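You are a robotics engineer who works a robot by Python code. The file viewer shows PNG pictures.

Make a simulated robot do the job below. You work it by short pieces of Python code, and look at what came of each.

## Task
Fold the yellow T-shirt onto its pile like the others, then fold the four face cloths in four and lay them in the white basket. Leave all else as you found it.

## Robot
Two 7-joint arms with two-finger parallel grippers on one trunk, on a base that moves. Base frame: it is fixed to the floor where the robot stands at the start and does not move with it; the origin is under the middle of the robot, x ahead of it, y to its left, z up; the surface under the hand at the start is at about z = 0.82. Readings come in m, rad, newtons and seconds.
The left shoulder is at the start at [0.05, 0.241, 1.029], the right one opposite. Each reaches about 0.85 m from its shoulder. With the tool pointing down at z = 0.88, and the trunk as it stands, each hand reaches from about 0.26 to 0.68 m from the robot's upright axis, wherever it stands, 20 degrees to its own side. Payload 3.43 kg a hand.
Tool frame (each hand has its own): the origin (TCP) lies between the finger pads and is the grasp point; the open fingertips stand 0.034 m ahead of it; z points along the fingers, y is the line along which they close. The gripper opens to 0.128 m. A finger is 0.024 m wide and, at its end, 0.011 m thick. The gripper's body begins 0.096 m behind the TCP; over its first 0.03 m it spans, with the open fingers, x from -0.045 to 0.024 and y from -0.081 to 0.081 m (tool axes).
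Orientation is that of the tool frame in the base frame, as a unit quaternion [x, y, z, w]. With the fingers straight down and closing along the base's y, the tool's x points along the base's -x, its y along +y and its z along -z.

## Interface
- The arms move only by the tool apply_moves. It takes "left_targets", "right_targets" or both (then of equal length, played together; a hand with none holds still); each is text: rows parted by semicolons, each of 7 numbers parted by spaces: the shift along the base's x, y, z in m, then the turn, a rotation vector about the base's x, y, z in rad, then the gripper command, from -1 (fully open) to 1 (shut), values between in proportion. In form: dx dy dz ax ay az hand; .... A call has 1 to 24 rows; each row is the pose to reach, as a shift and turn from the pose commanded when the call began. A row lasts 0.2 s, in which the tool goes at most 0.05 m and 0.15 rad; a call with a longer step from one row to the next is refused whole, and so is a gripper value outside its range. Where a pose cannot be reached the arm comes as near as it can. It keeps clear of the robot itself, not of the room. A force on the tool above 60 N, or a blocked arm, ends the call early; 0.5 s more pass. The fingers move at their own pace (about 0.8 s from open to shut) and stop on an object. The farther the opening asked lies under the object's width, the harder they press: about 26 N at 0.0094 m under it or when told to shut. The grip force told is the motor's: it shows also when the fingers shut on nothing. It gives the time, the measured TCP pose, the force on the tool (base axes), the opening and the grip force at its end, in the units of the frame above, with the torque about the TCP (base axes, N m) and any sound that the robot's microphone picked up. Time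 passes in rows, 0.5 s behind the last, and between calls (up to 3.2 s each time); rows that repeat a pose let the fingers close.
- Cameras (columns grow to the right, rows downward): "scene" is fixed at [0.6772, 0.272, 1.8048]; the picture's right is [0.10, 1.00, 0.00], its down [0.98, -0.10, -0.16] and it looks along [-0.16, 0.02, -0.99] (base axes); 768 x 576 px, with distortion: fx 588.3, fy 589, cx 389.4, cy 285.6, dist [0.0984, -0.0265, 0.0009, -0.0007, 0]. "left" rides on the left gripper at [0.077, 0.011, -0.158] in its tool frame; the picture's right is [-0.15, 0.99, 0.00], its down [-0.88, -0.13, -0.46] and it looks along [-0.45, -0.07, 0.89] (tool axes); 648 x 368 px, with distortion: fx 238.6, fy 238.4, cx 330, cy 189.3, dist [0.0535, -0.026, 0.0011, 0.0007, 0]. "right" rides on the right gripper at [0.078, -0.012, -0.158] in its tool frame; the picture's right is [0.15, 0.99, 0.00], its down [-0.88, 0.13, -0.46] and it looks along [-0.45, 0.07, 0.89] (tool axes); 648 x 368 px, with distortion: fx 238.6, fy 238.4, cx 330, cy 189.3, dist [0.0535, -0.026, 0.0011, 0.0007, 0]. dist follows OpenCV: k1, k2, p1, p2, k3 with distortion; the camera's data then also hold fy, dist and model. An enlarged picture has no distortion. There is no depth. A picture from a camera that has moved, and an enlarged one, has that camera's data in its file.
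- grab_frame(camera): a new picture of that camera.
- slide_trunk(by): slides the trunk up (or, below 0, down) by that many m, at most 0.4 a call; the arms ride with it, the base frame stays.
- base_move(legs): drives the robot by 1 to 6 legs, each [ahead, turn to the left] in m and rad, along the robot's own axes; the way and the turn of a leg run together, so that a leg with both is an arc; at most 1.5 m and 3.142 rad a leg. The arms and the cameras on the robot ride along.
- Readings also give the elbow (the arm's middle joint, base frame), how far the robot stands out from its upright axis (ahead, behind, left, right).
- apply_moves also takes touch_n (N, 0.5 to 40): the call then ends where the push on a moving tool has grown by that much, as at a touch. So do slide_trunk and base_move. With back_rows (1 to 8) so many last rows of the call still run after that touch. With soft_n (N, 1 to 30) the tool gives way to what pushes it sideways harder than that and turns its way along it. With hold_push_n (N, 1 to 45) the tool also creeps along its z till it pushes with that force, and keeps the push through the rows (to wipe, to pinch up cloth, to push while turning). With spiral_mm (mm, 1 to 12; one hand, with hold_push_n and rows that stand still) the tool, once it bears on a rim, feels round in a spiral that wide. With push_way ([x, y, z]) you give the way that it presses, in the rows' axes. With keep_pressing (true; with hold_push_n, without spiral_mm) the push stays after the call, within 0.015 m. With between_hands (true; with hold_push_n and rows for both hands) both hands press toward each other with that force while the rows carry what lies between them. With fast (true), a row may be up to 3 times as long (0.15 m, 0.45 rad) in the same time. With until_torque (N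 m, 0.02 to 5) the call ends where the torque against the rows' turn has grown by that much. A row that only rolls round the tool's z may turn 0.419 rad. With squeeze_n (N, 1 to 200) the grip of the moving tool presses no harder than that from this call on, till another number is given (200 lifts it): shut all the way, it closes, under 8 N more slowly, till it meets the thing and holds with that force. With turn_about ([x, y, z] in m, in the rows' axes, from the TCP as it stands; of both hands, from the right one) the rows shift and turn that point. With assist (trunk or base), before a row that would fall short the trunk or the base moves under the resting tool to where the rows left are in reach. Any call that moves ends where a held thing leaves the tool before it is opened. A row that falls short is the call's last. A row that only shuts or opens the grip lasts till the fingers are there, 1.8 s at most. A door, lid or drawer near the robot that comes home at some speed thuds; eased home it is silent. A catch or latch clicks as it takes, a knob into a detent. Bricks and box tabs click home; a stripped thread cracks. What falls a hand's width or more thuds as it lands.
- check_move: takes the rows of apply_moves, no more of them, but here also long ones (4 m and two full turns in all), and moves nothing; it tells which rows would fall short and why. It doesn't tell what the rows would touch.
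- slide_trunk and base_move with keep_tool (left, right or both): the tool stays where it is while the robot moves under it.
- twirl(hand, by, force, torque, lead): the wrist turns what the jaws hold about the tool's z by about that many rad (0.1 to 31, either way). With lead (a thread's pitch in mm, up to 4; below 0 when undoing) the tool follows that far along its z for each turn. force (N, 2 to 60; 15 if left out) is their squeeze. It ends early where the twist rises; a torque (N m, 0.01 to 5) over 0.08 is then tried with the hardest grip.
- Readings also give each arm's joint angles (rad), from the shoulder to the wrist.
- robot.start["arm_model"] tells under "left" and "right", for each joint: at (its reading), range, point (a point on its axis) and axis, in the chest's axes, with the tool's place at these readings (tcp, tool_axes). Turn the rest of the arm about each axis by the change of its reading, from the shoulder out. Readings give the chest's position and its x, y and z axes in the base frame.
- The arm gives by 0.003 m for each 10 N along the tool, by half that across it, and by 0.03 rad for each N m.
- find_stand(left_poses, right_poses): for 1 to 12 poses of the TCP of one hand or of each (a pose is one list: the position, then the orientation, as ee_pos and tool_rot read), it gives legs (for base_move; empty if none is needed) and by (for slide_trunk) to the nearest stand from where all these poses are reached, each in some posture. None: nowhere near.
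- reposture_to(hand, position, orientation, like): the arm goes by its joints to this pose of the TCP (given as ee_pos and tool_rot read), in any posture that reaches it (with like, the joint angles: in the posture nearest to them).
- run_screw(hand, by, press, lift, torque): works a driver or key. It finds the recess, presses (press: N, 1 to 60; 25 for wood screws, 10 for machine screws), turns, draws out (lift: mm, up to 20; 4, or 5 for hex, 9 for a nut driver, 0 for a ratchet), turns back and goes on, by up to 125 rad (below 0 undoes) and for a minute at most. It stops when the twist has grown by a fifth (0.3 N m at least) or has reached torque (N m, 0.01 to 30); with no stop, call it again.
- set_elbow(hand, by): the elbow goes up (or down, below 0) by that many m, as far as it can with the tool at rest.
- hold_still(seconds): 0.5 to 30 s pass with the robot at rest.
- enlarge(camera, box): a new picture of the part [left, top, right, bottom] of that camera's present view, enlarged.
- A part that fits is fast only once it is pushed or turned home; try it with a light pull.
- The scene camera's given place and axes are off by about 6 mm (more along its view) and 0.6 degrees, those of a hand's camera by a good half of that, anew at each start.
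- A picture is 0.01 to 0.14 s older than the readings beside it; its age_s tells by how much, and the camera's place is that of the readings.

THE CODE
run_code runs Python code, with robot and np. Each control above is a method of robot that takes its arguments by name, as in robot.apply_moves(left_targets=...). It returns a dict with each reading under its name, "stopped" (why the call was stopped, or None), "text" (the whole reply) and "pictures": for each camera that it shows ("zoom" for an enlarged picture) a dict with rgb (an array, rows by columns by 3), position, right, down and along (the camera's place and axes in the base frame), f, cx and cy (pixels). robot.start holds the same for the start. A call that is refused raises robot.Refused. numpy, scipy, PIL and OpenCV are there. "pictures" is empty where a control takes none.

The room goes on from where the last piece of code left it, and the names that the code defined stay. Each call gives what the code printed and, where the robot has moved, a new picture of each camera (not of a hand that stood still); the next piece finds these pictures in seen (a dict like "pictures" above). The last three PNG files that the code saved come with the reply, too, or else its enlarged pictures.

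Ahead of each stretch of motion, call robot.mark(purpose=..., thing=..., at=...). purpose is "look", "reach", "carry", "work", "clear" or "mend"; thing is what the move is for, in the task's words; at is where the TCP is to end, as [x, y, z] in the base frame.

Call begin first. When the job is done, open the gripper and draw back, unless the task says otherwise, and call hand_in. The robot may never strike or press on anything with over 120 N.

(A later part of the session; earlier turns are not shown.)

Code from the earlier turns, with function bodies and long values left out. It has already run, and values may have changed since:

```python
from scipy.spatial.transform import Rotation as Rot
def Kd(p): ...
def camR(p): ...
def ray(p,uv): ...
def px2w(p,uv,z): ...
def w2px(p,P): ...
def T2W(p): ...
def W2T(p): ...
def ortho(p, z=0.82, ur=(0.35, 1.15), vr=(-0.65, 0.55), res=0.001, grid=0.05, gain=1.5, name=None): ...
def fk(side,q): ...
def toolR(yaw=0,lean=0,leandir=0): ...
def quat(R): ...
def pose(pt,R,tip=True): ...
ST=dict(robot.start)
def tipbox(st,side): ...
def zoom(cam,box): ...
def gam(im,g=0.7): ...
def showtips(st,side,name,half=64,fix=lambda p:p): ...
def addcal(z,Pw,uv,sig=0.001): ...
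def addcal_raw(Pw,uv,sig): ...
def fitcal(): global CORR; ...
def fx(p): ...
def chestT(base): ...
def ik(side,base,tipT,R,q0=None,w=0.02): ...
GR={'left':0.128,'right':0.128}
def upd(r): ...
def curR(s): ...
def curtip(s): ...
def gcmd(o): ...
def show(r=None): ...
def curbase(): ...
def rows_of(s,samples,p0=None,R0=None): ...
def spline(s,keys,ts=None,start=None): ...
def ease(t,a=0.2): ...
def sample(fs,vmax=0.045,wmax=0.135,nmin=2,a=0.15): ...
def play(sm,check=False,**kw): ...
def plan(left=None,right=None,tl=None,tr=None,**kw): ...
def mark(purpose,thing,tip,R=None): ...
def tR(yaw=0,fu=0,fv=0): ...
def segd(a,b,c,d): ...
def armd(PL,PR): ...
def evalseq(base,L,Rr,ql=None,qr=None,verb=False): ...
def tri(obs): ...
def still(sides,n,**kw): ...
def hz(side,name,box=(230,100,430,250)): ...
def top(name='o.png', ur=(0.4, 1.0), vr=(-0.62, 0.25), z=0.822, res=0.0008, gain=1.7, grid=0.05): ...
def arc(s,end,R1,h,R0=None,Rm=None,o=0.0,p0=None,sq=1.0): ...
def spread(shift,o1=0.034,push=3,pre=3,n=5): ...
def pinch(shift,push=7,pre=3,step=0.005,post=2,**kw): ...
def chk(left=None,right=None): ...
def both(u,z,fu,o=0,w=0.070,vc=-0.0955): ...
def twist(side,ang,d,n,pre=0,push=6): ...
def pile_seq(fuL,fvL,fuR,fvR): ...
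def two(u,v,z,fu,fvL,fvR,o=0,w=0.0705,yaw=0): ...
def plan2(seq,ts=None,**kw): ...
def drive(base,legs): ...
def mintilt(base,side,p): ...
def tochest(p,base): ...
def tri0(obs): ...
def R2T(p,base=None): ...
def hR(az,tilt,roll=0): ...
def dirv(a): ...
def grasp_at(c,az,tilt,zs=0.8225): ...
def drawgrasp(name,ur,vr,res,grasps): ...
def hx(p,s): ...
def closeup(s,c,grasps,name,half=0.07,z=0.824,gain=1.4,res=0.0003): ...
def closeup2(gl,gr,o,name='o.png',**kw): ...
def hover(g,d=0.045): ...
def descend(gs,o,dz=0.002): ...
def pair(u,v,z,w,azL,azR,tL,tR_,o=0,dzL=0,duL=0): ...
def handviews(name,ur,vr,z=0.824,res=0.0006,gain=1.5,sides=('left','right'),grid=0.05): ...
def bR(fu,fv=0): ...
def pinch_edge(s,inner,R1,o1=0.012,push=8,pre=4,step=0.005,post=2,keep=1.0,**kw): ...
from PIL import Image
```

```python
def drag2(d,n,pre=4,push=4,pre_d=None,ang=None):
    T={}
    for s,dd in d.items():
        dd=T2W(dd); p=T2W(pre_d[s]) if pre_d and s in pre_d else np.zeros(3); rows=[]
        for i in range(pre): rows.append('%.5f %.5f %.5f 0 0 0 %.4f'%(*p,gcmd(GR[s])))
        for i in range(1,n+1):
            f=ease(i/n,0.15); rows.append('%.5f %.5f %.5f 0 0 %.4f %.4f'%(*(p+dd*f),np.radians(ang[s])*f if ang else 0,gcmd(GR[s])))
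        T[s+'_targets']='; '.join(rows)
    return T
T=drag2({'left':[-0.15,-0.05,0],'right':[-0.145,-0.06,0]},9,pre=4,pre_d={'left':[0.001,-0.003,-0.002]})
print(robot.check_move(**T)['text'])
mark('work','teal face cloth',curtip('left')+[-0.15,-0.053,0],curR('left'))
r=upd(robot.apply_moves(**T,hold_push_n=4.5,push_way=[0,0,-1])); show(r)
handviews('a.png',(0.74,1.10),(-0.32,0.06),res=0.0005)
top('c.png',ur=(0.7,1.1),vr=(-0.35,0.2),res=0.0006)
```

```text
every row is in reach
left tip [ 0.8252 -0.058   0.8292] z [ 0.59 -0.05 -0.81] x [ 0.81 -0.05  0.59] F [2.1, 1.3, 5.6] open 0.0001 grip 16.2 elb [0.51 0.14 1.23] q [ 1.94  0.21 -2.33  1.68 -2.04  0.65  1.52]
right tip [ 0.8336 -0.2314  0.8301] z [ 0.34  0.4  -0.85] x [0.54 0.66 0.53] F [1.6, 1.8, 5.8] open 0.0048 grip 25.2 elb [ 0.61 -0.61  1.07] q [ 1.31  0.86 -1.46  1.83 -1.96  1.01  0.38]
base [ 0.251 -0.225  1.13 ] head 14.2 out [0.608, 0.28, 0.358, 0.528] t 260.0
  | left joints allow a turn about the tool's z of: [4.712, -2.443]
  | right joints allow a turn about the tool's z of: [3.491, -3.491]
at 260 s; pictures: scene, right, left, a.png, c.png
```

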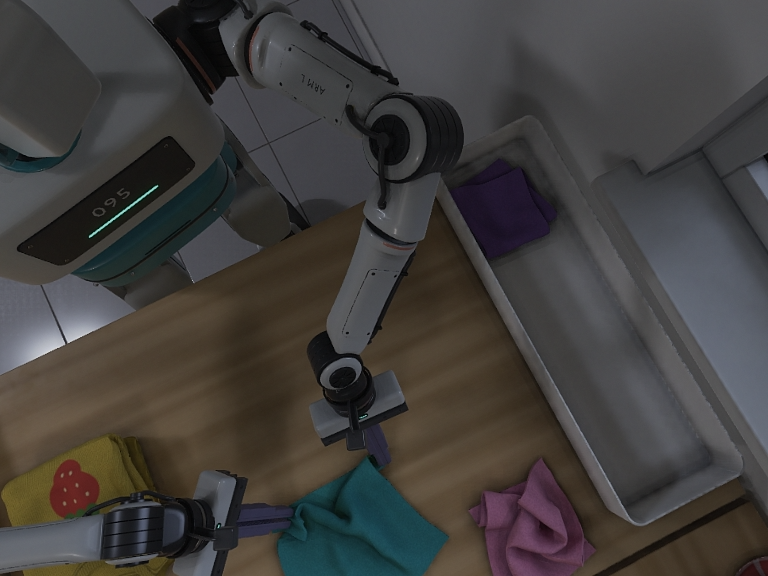

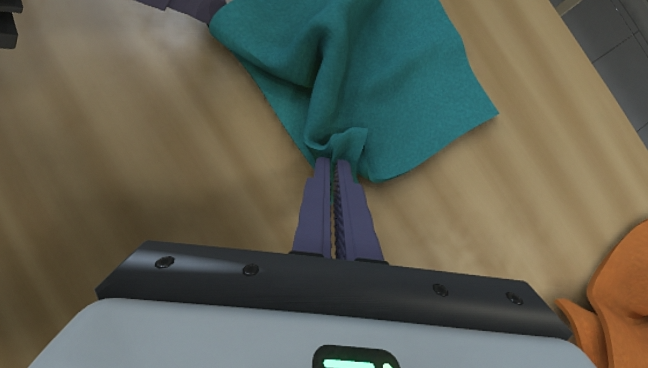

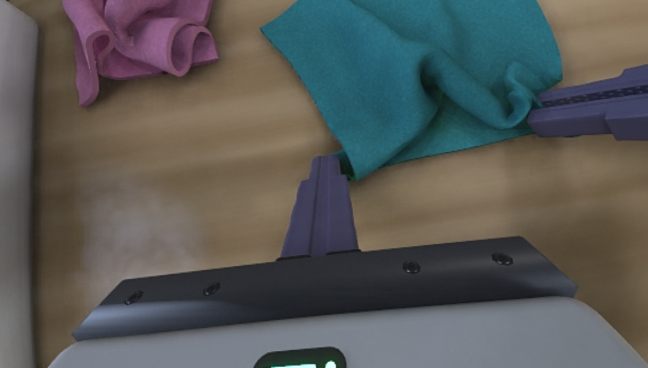

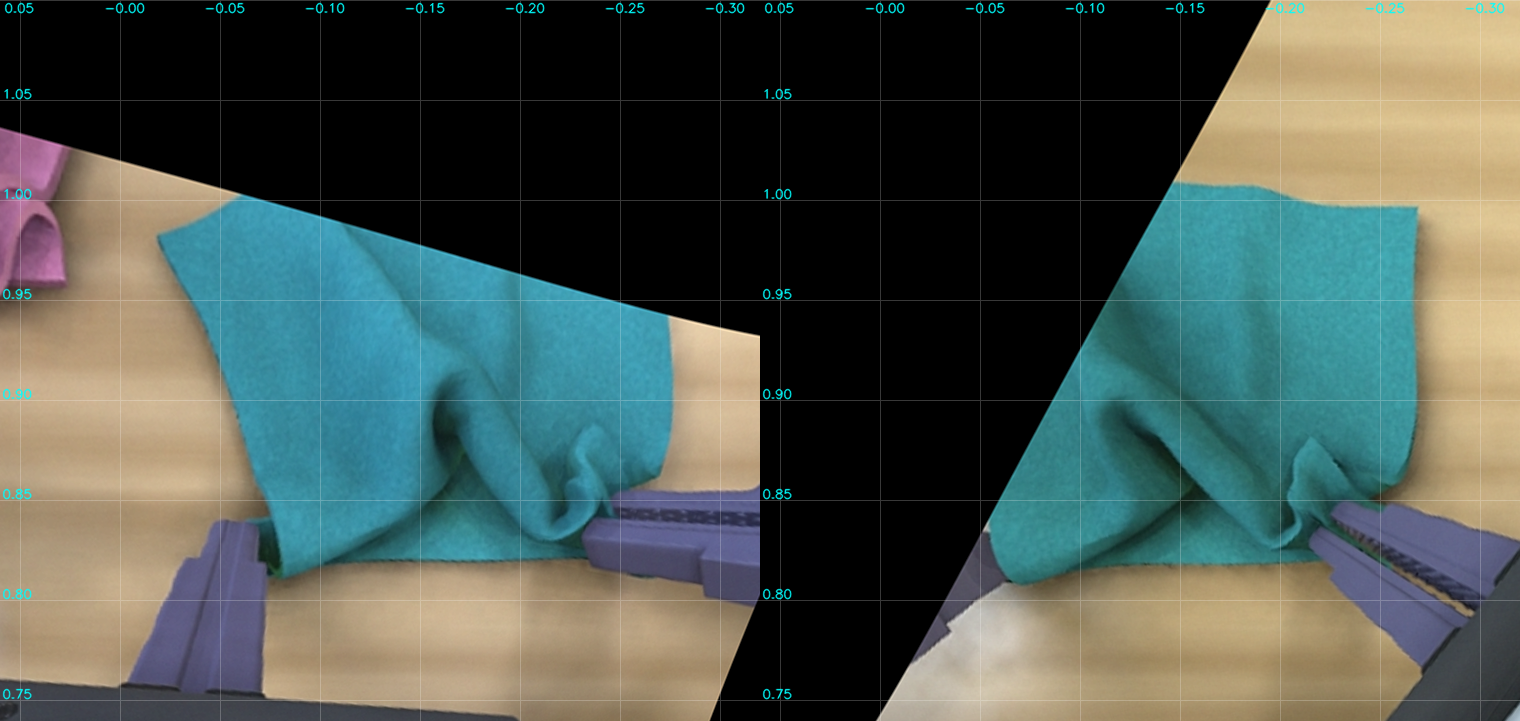

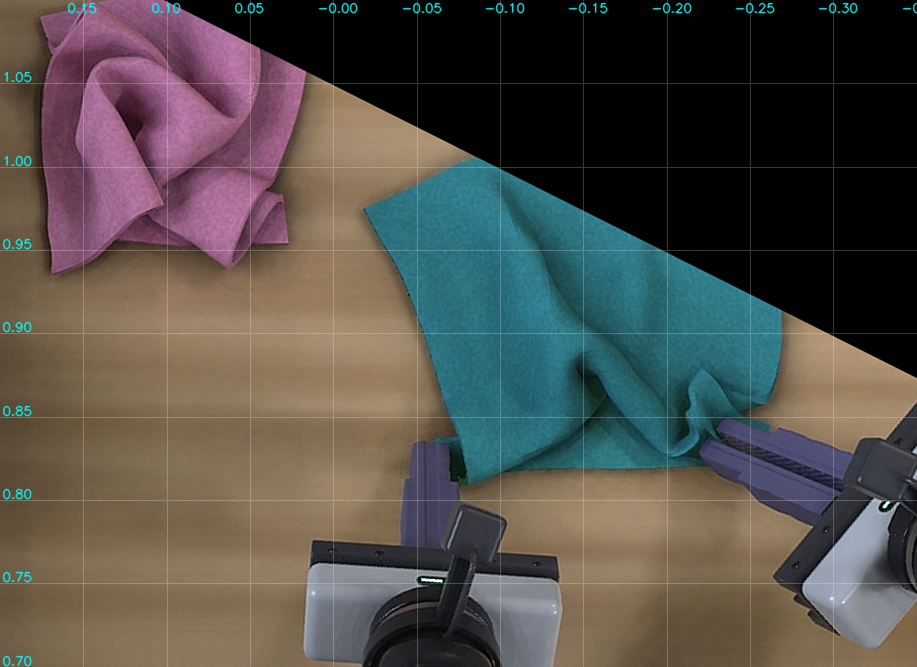

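```python
hz('left','a.png',(280,110,410,210))
hz('right','b.png',(270,100,410,220))
top('c.png',ur=(0.78,0.92),vr=(-0.30,-0.03),res=0.00025,grid=0.02)
```

```text
at 260 s; pictures: a.png, b.png, c.png
```

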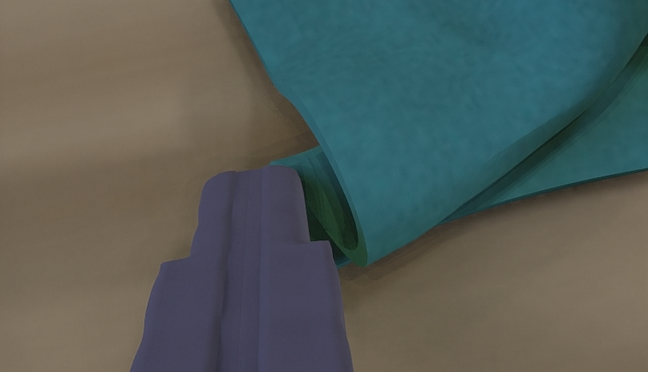

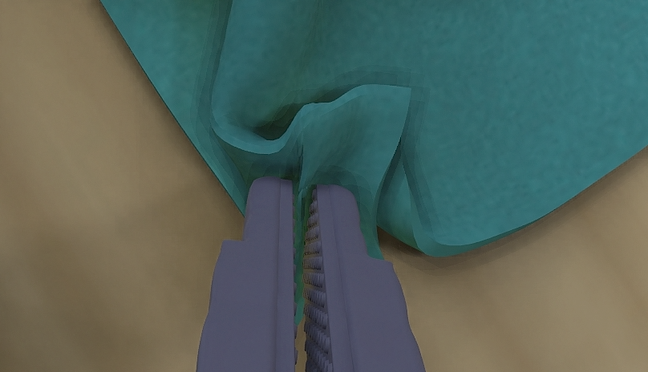

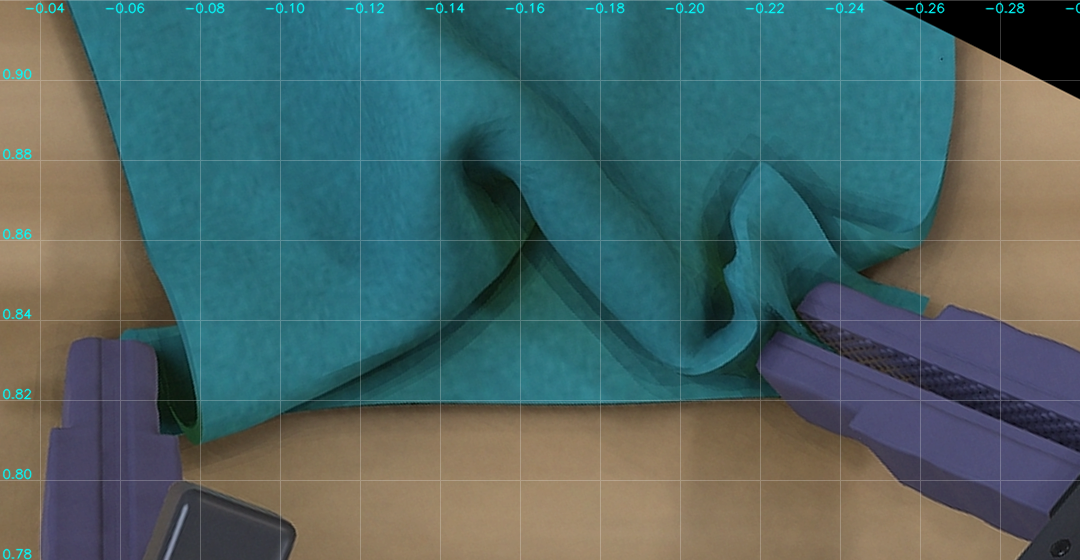

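```python
T=drag2({'left':[-0.105,-0.005,0],'right':[-0.10,-0.004,0]},6,pre=0,ang={'left':0,'right':-18})
print(robot.check_move(**T)['text'])
b=curbase()
print(ik('right',b,curtip('right')+[-0.1,0,0],hR(32,31),np.array(ST['right_joint angles']))[3].round(2))
mark('work','teal face cloth',curtip('left')+[-0.105,-0.005,0],curR('left'))
r=upd(robot.apply_moves(**T,hold_push_n=4.5,push_way=[0,0,-1])); show(r)
top('c.png',ur=(0.62,1.0),vr=(-0.35,0.1),res=0.0005)
```

```text
every row is in reach
[[ 0.34 -0.38  1.13]
 [ 0.36 -0.45  1.13]
 [ 0.43 -0.5   1.11]
 [ 0.61 -0.61  1.06]
 [ 0.63 -0.51  1.05]
 [ 0.62 -0.31  1.06]
 [ 0.64 -0.29  1.01]
 [ 0.72 -0.24  0.86]]
left tip [ 0.7203 -0.062   0.8302] z [ 0.59 -0.04 -0.81] x [ 0.81 -0.05  0.59] F [1.1, -0.5, 5.0] open 0.0001 grip 16.4 elb [0.49 0.18 1.23] q [ 1.96  0.36 -2.27  2.11 -2.32  0.9   1.8 ]
right tip [ 0.7372 -0.2402  0.8311] z [ 0.44  0.28 -0.85] x [0.72 0.45 0.52] F [0.4, 1.3, 5.2] open 0.0049 grip 25.3 elb [ 0.61 -0.62  1.06] q [ 1.23  0.87 -1.46  2.25 -2.32  1.32  1.1 ]
base [ 0.251 -0.225  1.13 ] head 14.2 out [0.505, 0.28, 0.403, 0.527] t 261.7
  | left joints allow a turn about the tool's z of: [5.061, -2.269]
  | right joints allow a turn about the tool's z of: [2.793, -4.712]
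at 262 s; pictures: scene, right, left, c.png
```

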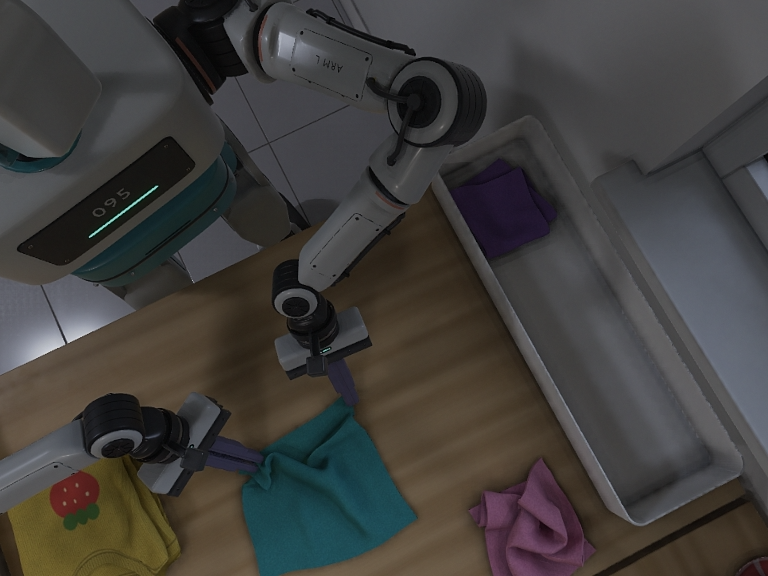

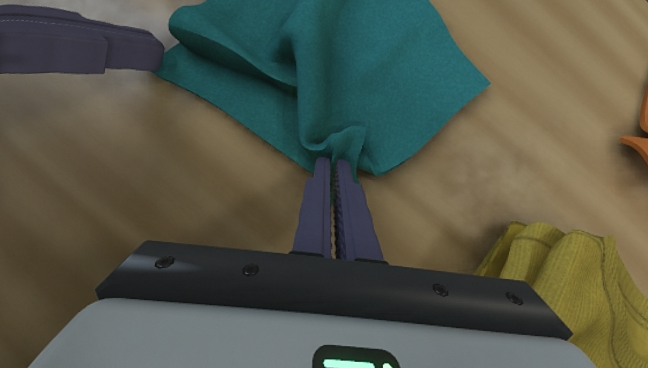

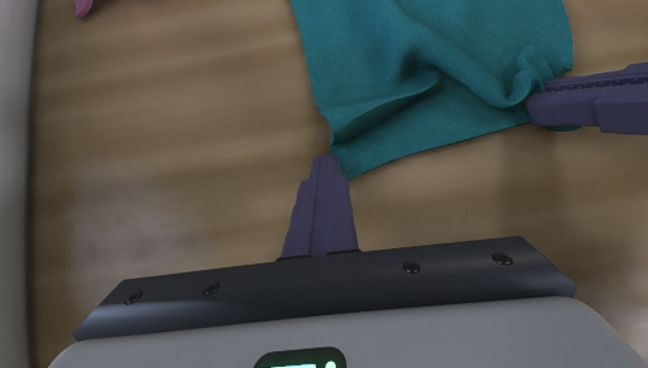

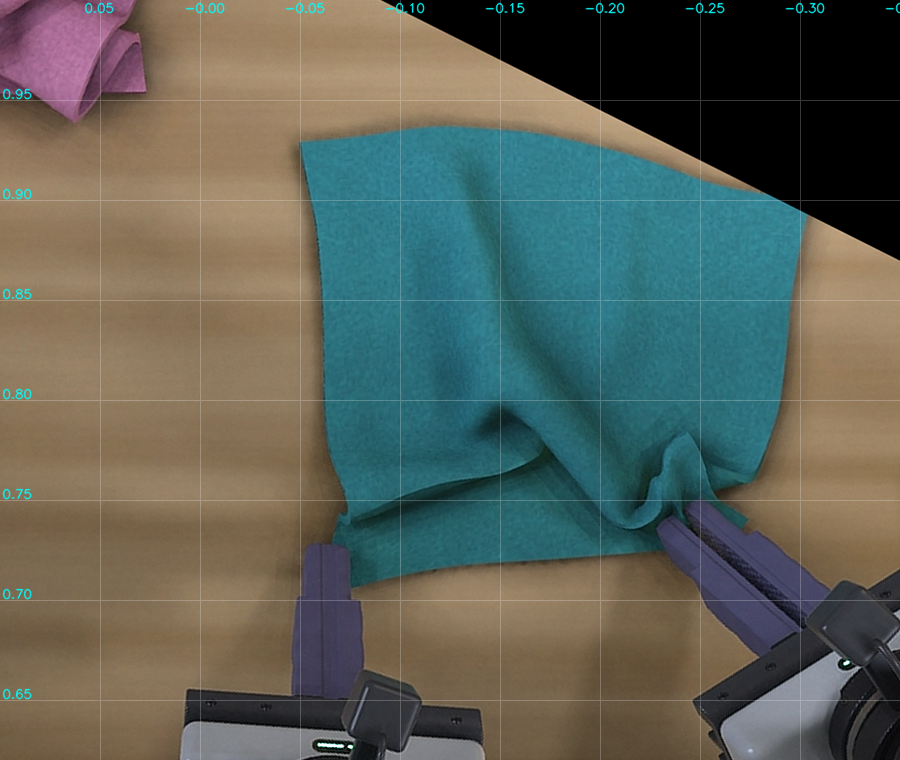

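```python
pL=curtip('left'); RL=curR('left')
L=[(pL+[0,0,0],RL,0),(pL+[-0.015,0,0],RL,0),(pL+[-0.042,-0.002,0],RL,0),(pL+[-0.058,-0.003,0],RL,0)]
Rr=[(np.array([0.745,-0.192,0.945]),hR(30,22),0),(np.array([0.70,-0.203,0.928]),hR(28,14),0),(np.array([0.66,-0.237,0.858]),hR(26,7),0),(np.array([0.642,-0.243,0.834]),hR(25,5),0)]
ts=[0.4,0.58,0.86,1.0]
print(evalseq(curbase(),L,Rr,np.array(ST['left_joint angles']),np.array(ST['right_joint angles']),verb=True))
```

```text
[0.    0.    0.171 0.179 2.105 1.974] [ 1.96  0.36 -2.27  2.1  -2.31  0.9   1.8 ] [ 1.51  0.58 -1.29  1.97 -1.86  1.64  1.05]
[0.    0.    0.164 0.182 2.16  2.006] [ 1.96  0.37 -2.27  2.16 -2.34  0.93  1.84] [ 1.5   0.55 -1.29  2.01 -1.75  1.72  1.16]
[0.    0.    0.178 0.186 2.254 2.107] [ 1.96  0.38 -2.27  2.25 -2.39  1.    1.91] [ 1.38  0.63 -1.37  2.11 -1.78  1.68  1.22]
[0.    0.    0.181 0.187 2.308 2.137] [ 1.96  0.39 -2.27  2.31 -2.41  1.04  1.94] [ 1.33  0.64 -1.41  2.14 -1.81  1.66  1.27]
errL 0.000 errR 0.000 dist 0.164 elbV 0.19 q4L 2.10 q4R 1.97
at 262 s; pictures: none, as the robot has not moved
```

```python
sm=plan(left=L,right=Rr,tl=ts,tr=ts,vmax=0.032)
if play(sm,check=True):
    mark('work','teal face cloth',Rr[-1][0],Rr[-1][1])
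    r=play(sm); show(r)
    top('c.png',ur=(0.56,0.96),vr=(-0.37,0.05),res=0.0005)
```

```text
check 17 rows: every row is in reach
left tip [ 0.6632 -0.0672  0.8301] z [ 0.59 -0.04 -0.81] x [ 0.81 -0.05  0.59] F [1.3, -0.2, 4.6] open 0.0001 grip 15.7 elb [0.49 0.2  1.21] q [ 1.92  0.41 -2.22  2.31 -2.41  1.07  1.9 ]
right tip [ 0.6392 -0.244   0.8317] z [ 0.07  0.03 -1.  ] x [0.9  0.42 0.08] F [0.1, 0.6, 0.0] open 0.0048 grip 25.5 elb [ 0.64 -0.55  1.07] q [ 1.33  0.64 -1.42  2.14 -1.8   1.66  1.27]
base [ 0.251 -0.224  1.128] head 14.2 out [0.453, 0.28, 0.42, 0.472] t 265.6
  | left joints allow a turn about the tool's z of: [5.411, -2.269]
  | right joints allow a turn about the tool's z of: [1.745, -4.189]
at 266 s; pictures: scene, right, left, c.png
```

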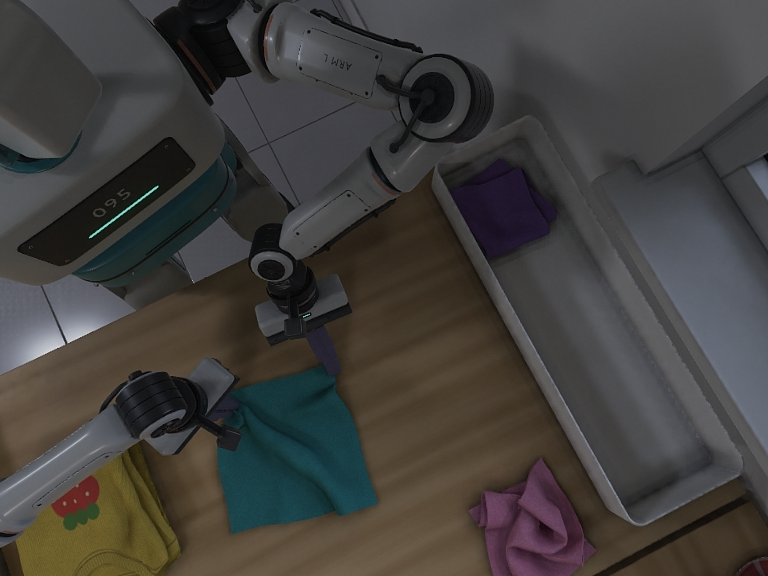

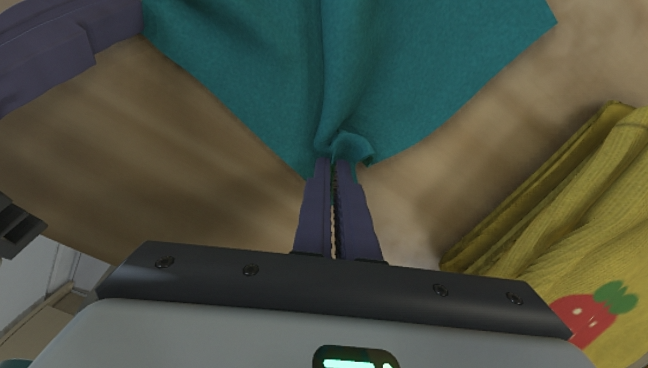

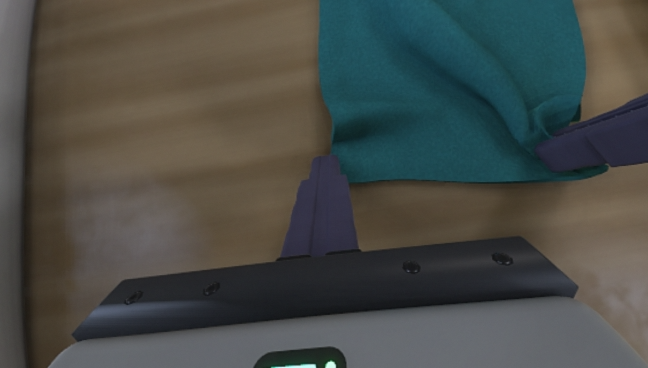

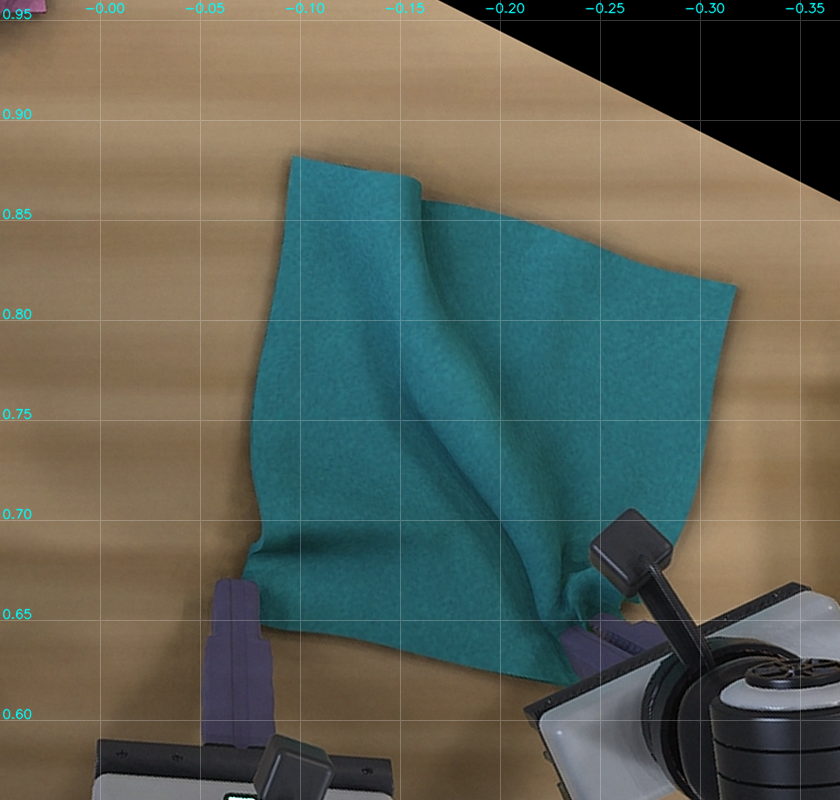

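```python
mark('work','teal face cloth',curtip('right')+[-0.018,-0.022,0],curR('right'))
r=spread({'right':[-0.018,-0.022,0]},o1=0.044,push=3,pre=3,n=5); show(r)
top('c.png',ur=(0.56,0.96),vr=(-0.37,0.05),res=0.0005)
handviews('a.png',(0.56,0.90),(-0.36,-0.02),res=0.0005)
```

```text
left tip [ 0.6629 -0.0675  0.8292] z [ 0.59 -0.05 -0.81] x [ 0.81 -0.05  0.59] F [2.3, 0.2, 4.6] open 0.0001 grip 16.0 elb [0.48 0.2  1.22] q [ 1.92  0.42 -2.22  2.31 -2.41  1.07  1.9 ]
right tip [ 0.6218 -0.2648  0.8258] z [ 0.07  0.04 -1.  ] x [0.9  0.42 0.08] F [-0.4, 1.2, 1.1] open 0.044 grip 0.1 elb [ 0.63 -0.57  1.07] q [ 1.31  0.72 -1.42  2.25 -1.82  1.65  1.3 ]
base [ 0.251 -0.224  1.128] head 14.2 out [0.448, 0.28, 0.42, 0.492] t 267.9
  | right joints allow a turn about the tool's z of: [1.745, -4.363]
at 268 s; pictures: scene, right, c.png, a.png
```

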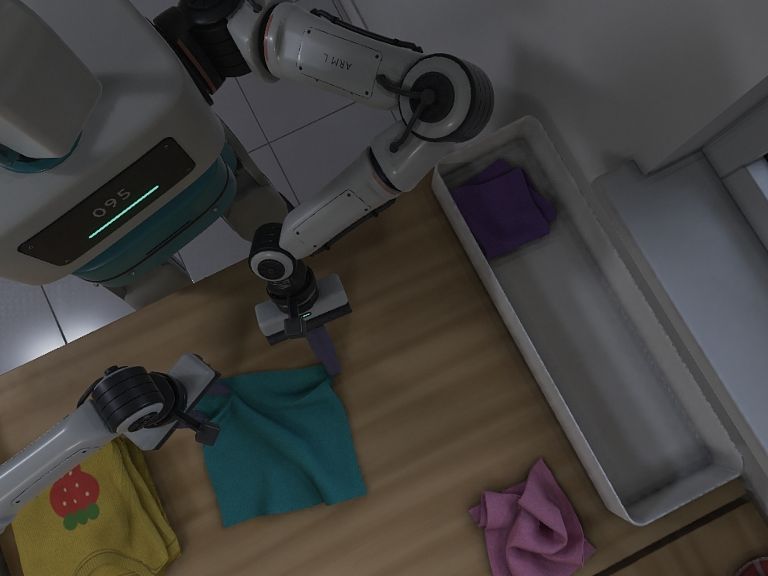

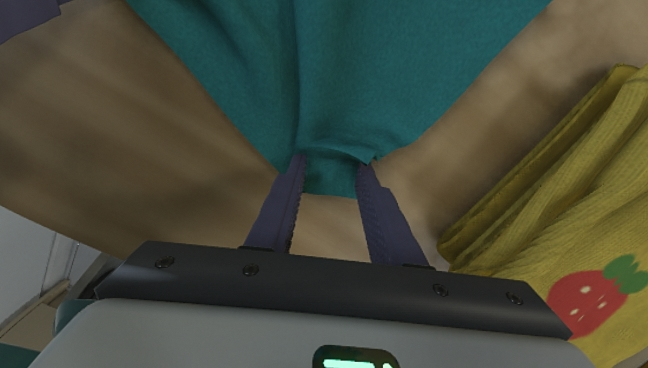

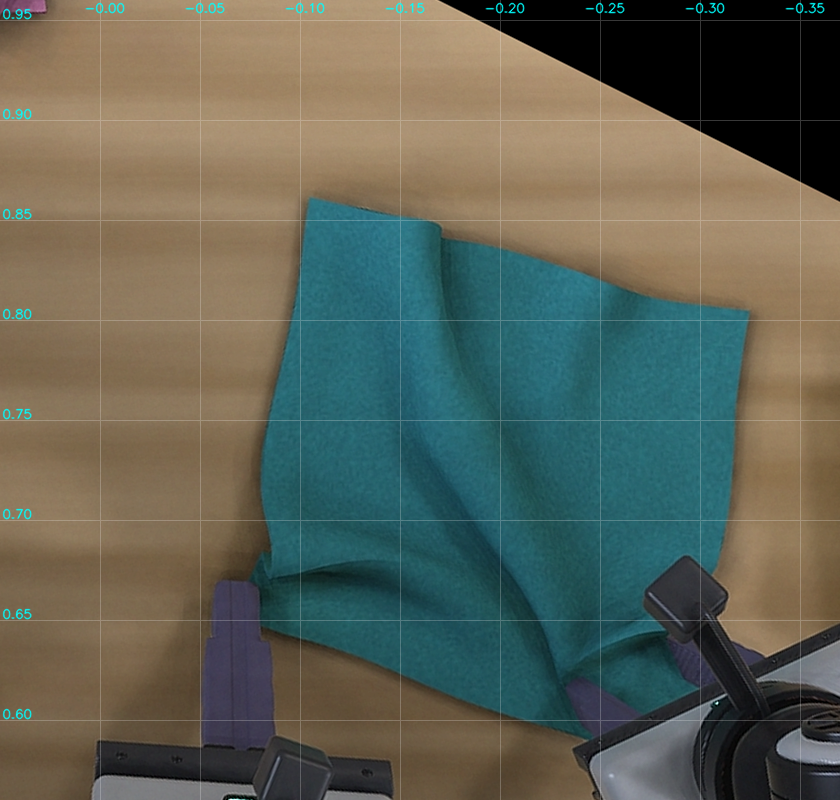

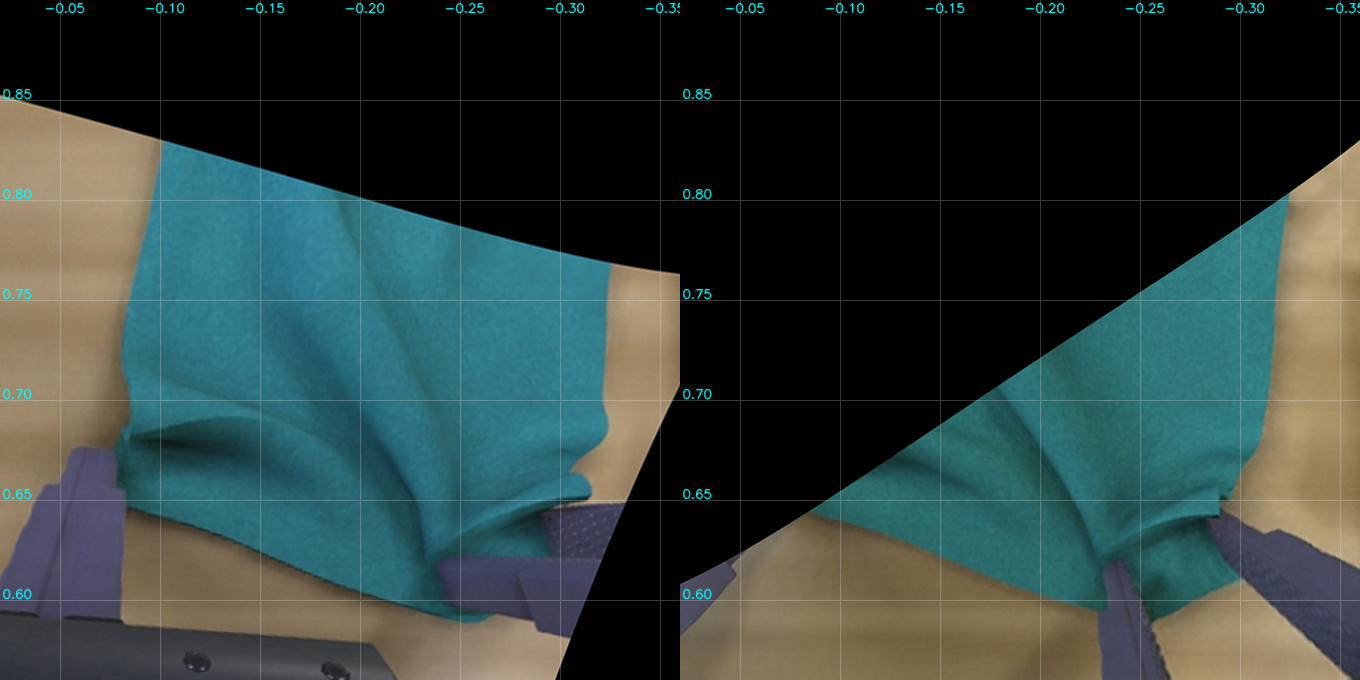

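```python
def yR(yaw,side,fu,fv): return Rot.from_euler('z',yaw,degrees=True).as_matrix()@tR(90 if side=='left' else -90,fu,fv)
pL=curtip('left'); RL=curR('left'); pR=curtip('right'); RR=curR('right')
L=[(pL+[-0.002,0.002,0.022],RL,0),(np.array([0.735,-0.065,0.895]),yR(-12,'left',6,-17),0.042)]
Rr=[(pR+[0,0,0.028],RR,0.044),(np.array([0.675,-0.315,0.895]),yR(-12,'right',6,17),0.044)]
ts=[0.18,1]
sm=plan(left=L,right=Rr,tl=ts,tr=ts)
print(evalseq(curbase(),sm['left'],sm['right'],np.array(ST['left_joint angles']),np.array(ST['right_joint angles'])))
if play(sm,check=True):
    mark('reach','teal face cloth',L[-1][0],L[-1][1])
    r=play(sm); show(r)
    top('c.png',ur=(0.54,0.92),vr=(-0.39,0.02),res=0.0005)
    handviews('a.png',(0.54,0.90),(-0.36,-0.02),res=0.0005)
```

```text
errL 0.000 errR 0.000 dist 0.202 elbV 0.23 q4L 1.45 q4R 2.25
check 19 rows: every row is in reach
left tip [ 0.733  -0.063   0.8907] z [ 0.04 -0.3  -0.95] x [-0.22 -0.93  0.28] F [0.6, -1.2, -0.1] open 0.0419 grip 0.2 elb [0.49 0.2  1.2 ] q [ 1.84  0.44 -1.91  1.47 -1.08  1.15 -1.12]
right tip [ 0.6745 -0.3144  0.895 ] z [ 0.16  0.26 -0.95] x [0.18 0.94 0.28] F [-0.7, -0.8, 0.7] open 0.044 grip 0.1 elb [ 0.57 -0.68  1.1 ] q [ 1.35  1.13 -1.24  2.32 -1.67  1.45  0.05]
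base [ 0.253 -0.224  1.13 ] head 14.2 out [0.58, 0.28, 0.427, 0.576] t 272.2
  | left joints allow a turn about the tool's z of: [1.92, -4.538]
  | right joints allow a turn about the tool's z of: [2.967, -2.967]
at 272 s; pictures: scene, right, left, c.png, a.png
```

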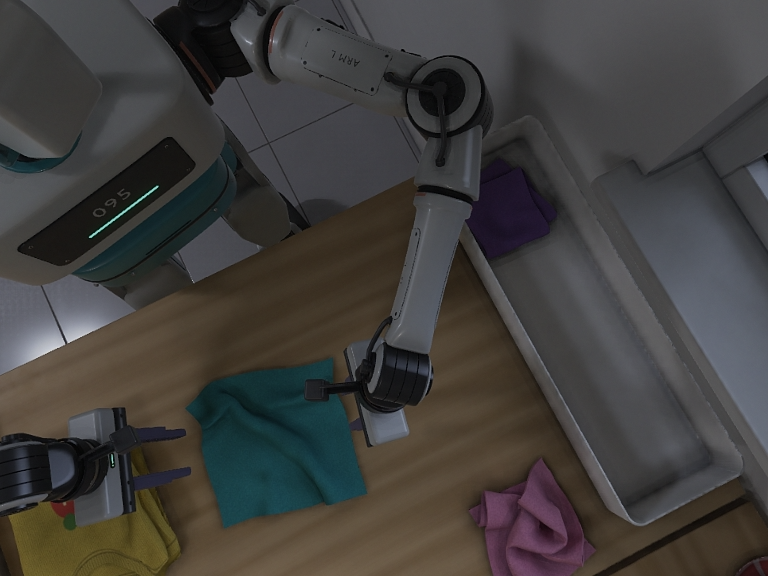

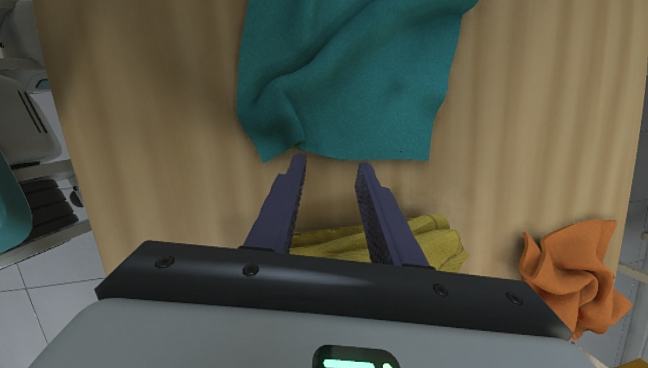

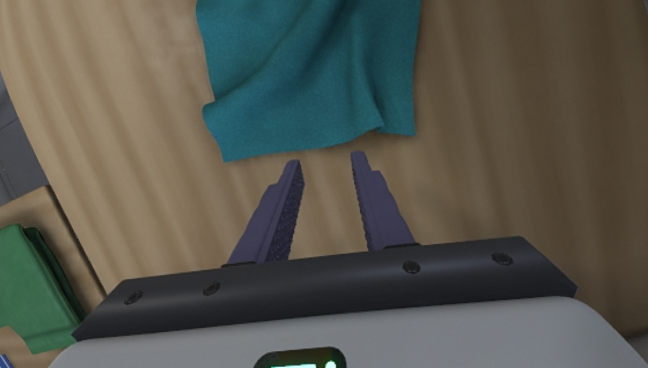

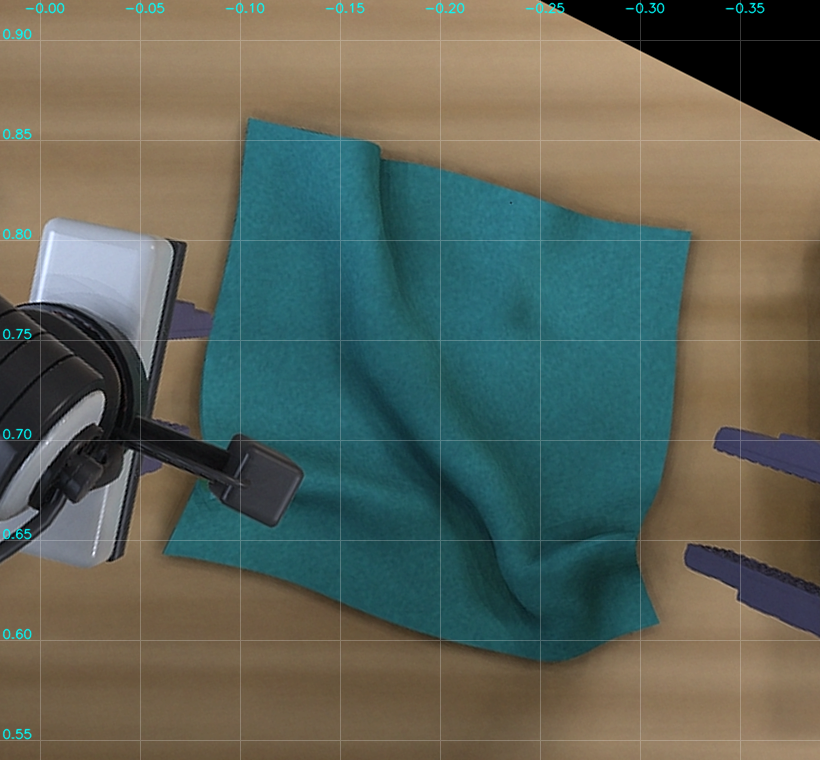

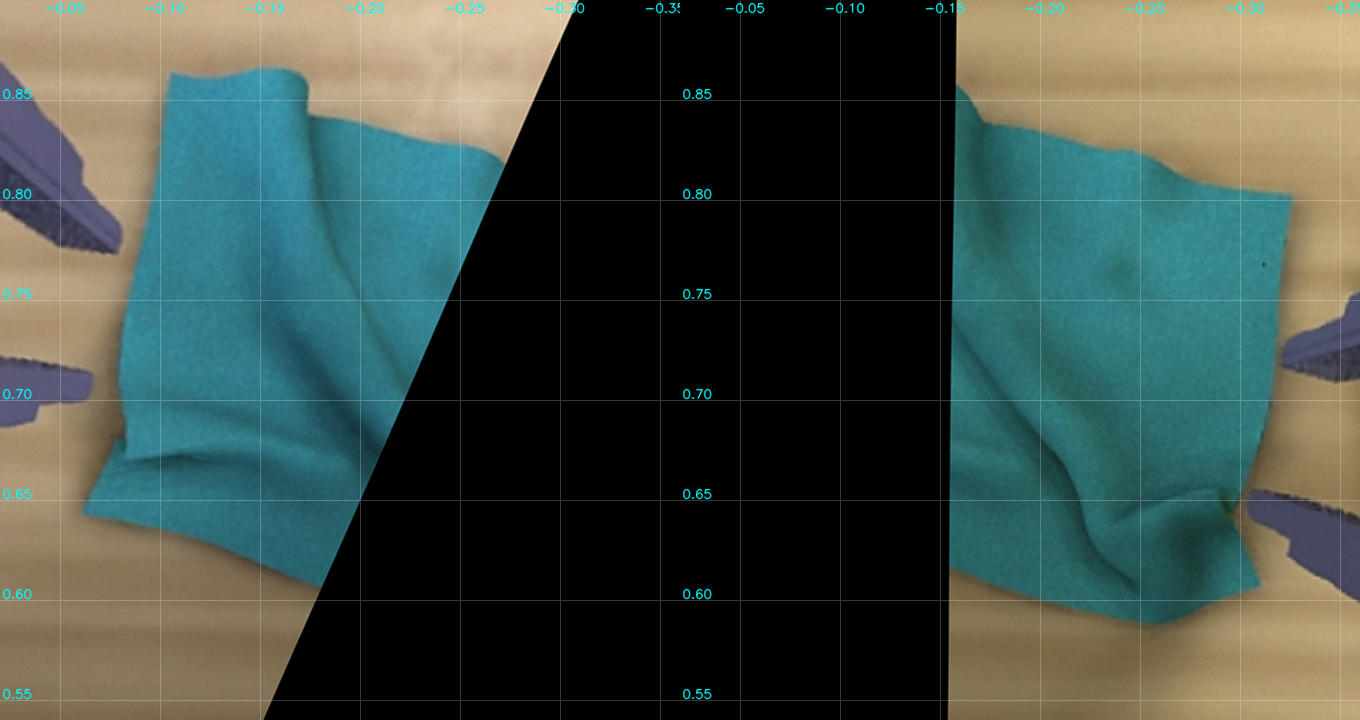

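```python
zr=hz('right','a.png',(230,70,380,190))
zl=hz('left','b.png',(300,60,440,170))
top('c.png',ur=(0.57,0.73),vr=(-0.34,-0.18),res=0.0002,grid=0.02)
```

```text
at 272 s; pictures: a.png, b.png, c.png
```

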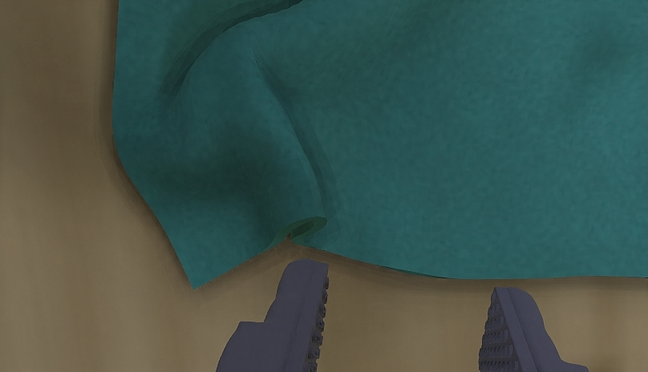

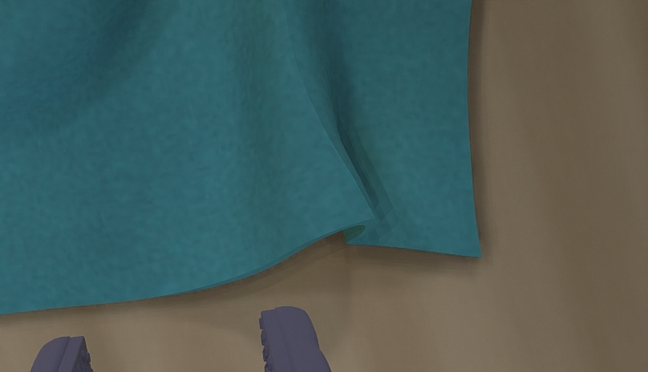

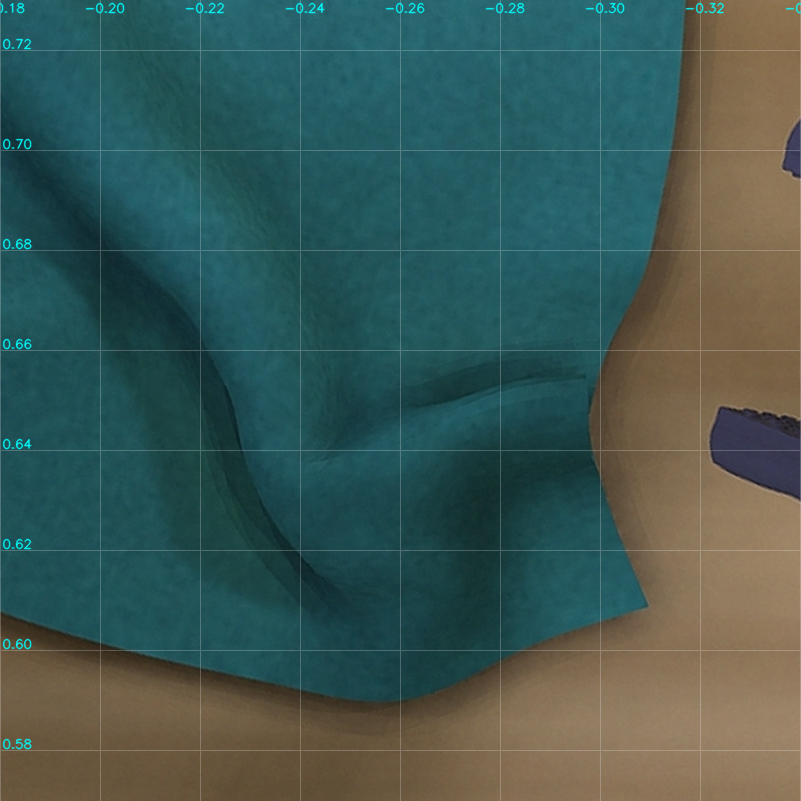

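```python
gl=grasp_at((0.7333,-0.094),-100,12); gr=grasp_at((0.6808,-0.2975),76,12)
L=[(gl[0]+[0,0,0.022],gl[1],0.042),(gl[0]+[0,0,0.008],gl[1],0.042),(gl[0]+[0,0,0.003],gl[1],0.042)]
Rr=[(gr[0]+[0.004,0,0.026],gr[1],0.018),(gr[0]+[0.003,0,0.006],gr[1],0.018),(gr[0]+[0,0,0.004],gr[1],0.042)]
ts=[0.42,0.68,1]
sm=plan(left=L,right=Rr,tl=ts,tr=ts,vmax=0.022,nmin=10)
print(evalseq(curbase(),sm['left'],sm['right'],np.array(ST['left_joint angles']),np.array(ST['right_joint angles'])))
if play(sm,check=True):
    mark('reach','teal face cloth',L[-1][0],L[-1][1])
    r=play(sm); show(r)
    hz('right','a.png',(250,90,420,210)); hz('left','b.png',(250,90,420,210))
    top('c.png',ur=(0.54,0.92),vr=(-0.39,0.02),res=0.0005)
```

```text
errL 0.000 errR 0.000 dist 0.204 elbV 0.19 q4L 1.34 q4R 2.12
check 10 rows: every row is in reach
left tip [ 0.7315 -0.1022  0.8279] z [-0.04 -0.21 -0.98] x [-0.17 -0.96  0.21] F [-0.4, 0.2, -0.1] open 0.0419 grip 0.0 elb [0.53 0.14 1.17] q [ 1.74  0.22 -1.96  1.33 -1.12  1.16 -1.02]
right tip [ 0.6836 -0.2894  0.8296] z [ 0.05  0.2  -0.98] x [0.24 0.95 0.21] F [-0.7, 0.6, 0.4] open 0.0422 grip 0.1 elb [ 0.6  -0.63  1.07] q [ 1.25  0.95 -1.34  2.13 -1.75  1.44  0.07]
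base [ 0.253 -0.224  1.13 ] head 14.2 out [0.579, 0.28, 0.363, 0.545] t 274.6
  | left joints allow a turn about the tool's z of: [1.92, -4.363]
  | right joints allow a turn about the tool's z of: [2.967, -2.967]
at 275 s; pictures: scene, right, left, a.png, b.png, c.png
```

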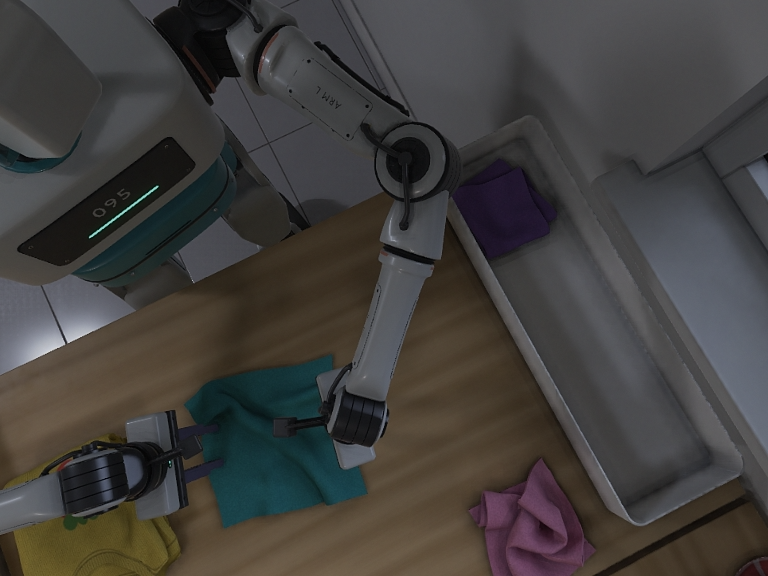

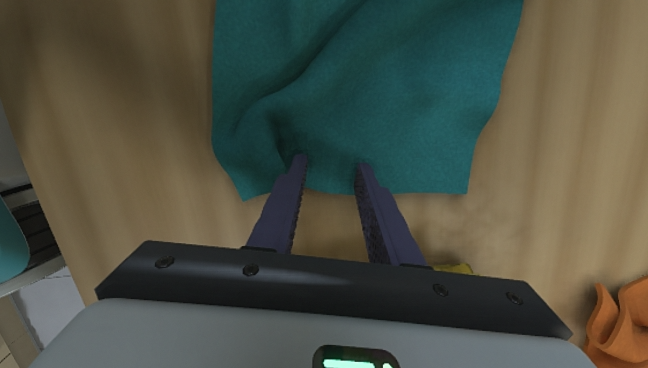

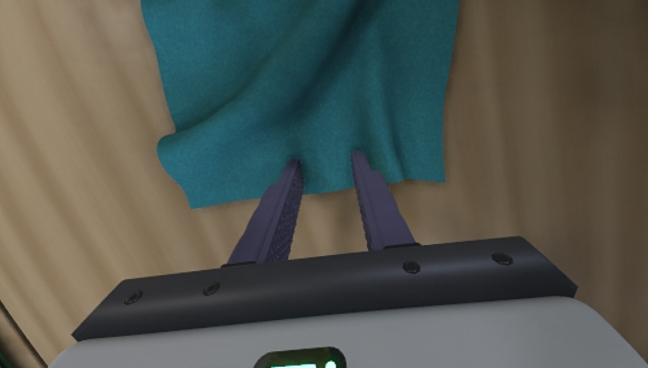

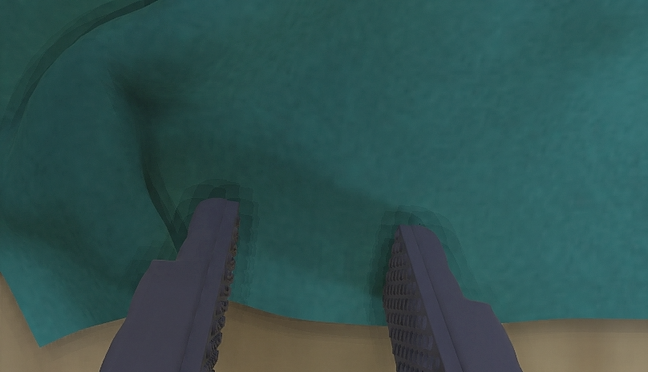

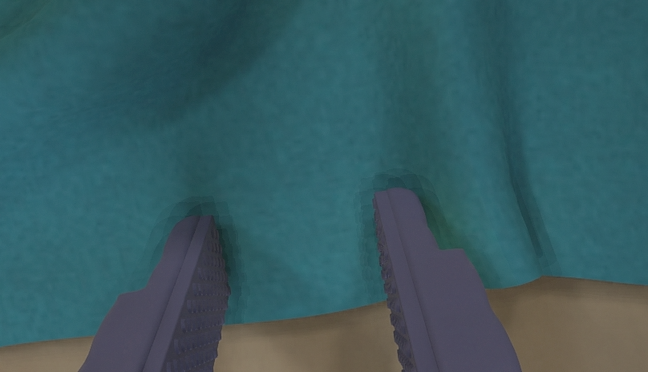

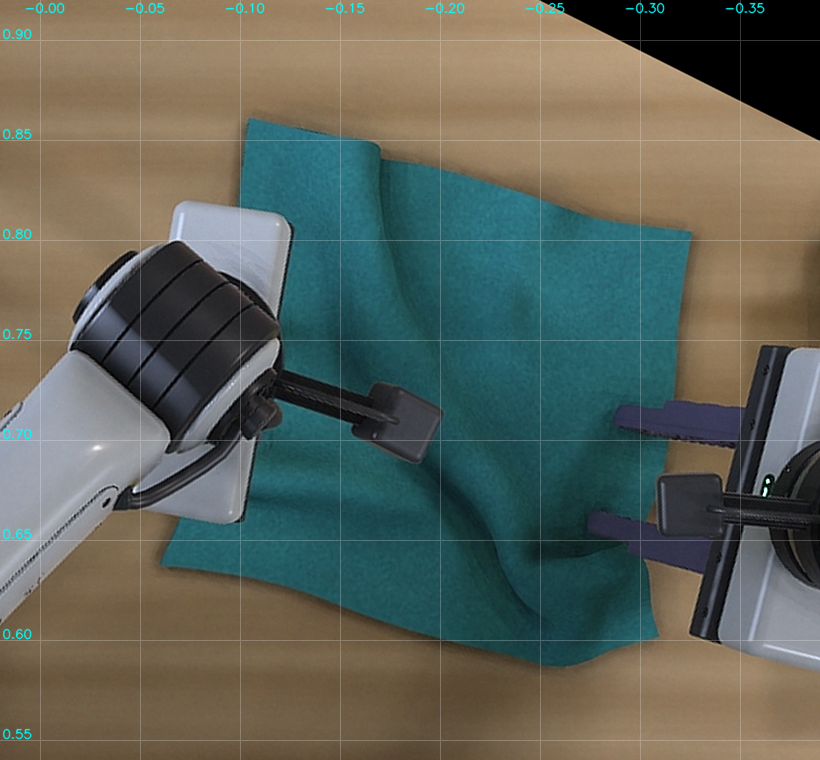

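```python
mark('reach','teal face cloth',curtip('left'),curR('left'))
r=pinch({'left':[0.0003,0.002,0],'right':[-0.0005,-0.002,0]},push=9,push_way=[0,0,-1]); show(r)
hz('right','a.png',(200,60,470,220)); hz('left','b.png',(180,60,470,220))
top('c.png',ur=(0.54,0.92),vr=(-0.39,0.02),res=0.0005)
```

```text
left tip [ 0.734  -0.102   0.8251] z [-0.03 -0.21 -0.98] x [-0.17 -0.96  0.21] F [0.4, 0.4, 8.1] open 0.0042 grip 26.3 elb [0.53 0.14 1.17] q [ 1.74  0.23 -1.96  1.33 -1.13  1.15 -1.02]
right tip [ 0.6842 -0.2912  0.8259] z [ 0.06  0.2  -0.98] x [0.24 0.95 0.21] F [-0.3, 0.3, 9.3] open 0.0051 grip 25.1 elb [ 0.59 -0.64  1.07] q [ 1.24  0.95 -1.34  2.13 -1.77  1.43  0.07]
base [ 0.25  -0.225  1.13 ] head 14.2 out [0.579, 0.28, 0.364, 0.546] t 279.9
  | left_mean force: [0.38, 0.06, 8.66]
  | right_mean force: [0.3, 0.41, 8.55]
  | left joints allow a turn about the tool's z of: [1.92, -4.363]
  | right joints allow a turn about the tool's z of: [2.967, -2.967]
at 280 s; pictures: scene, right, left, a.png, b.png, c.png
```

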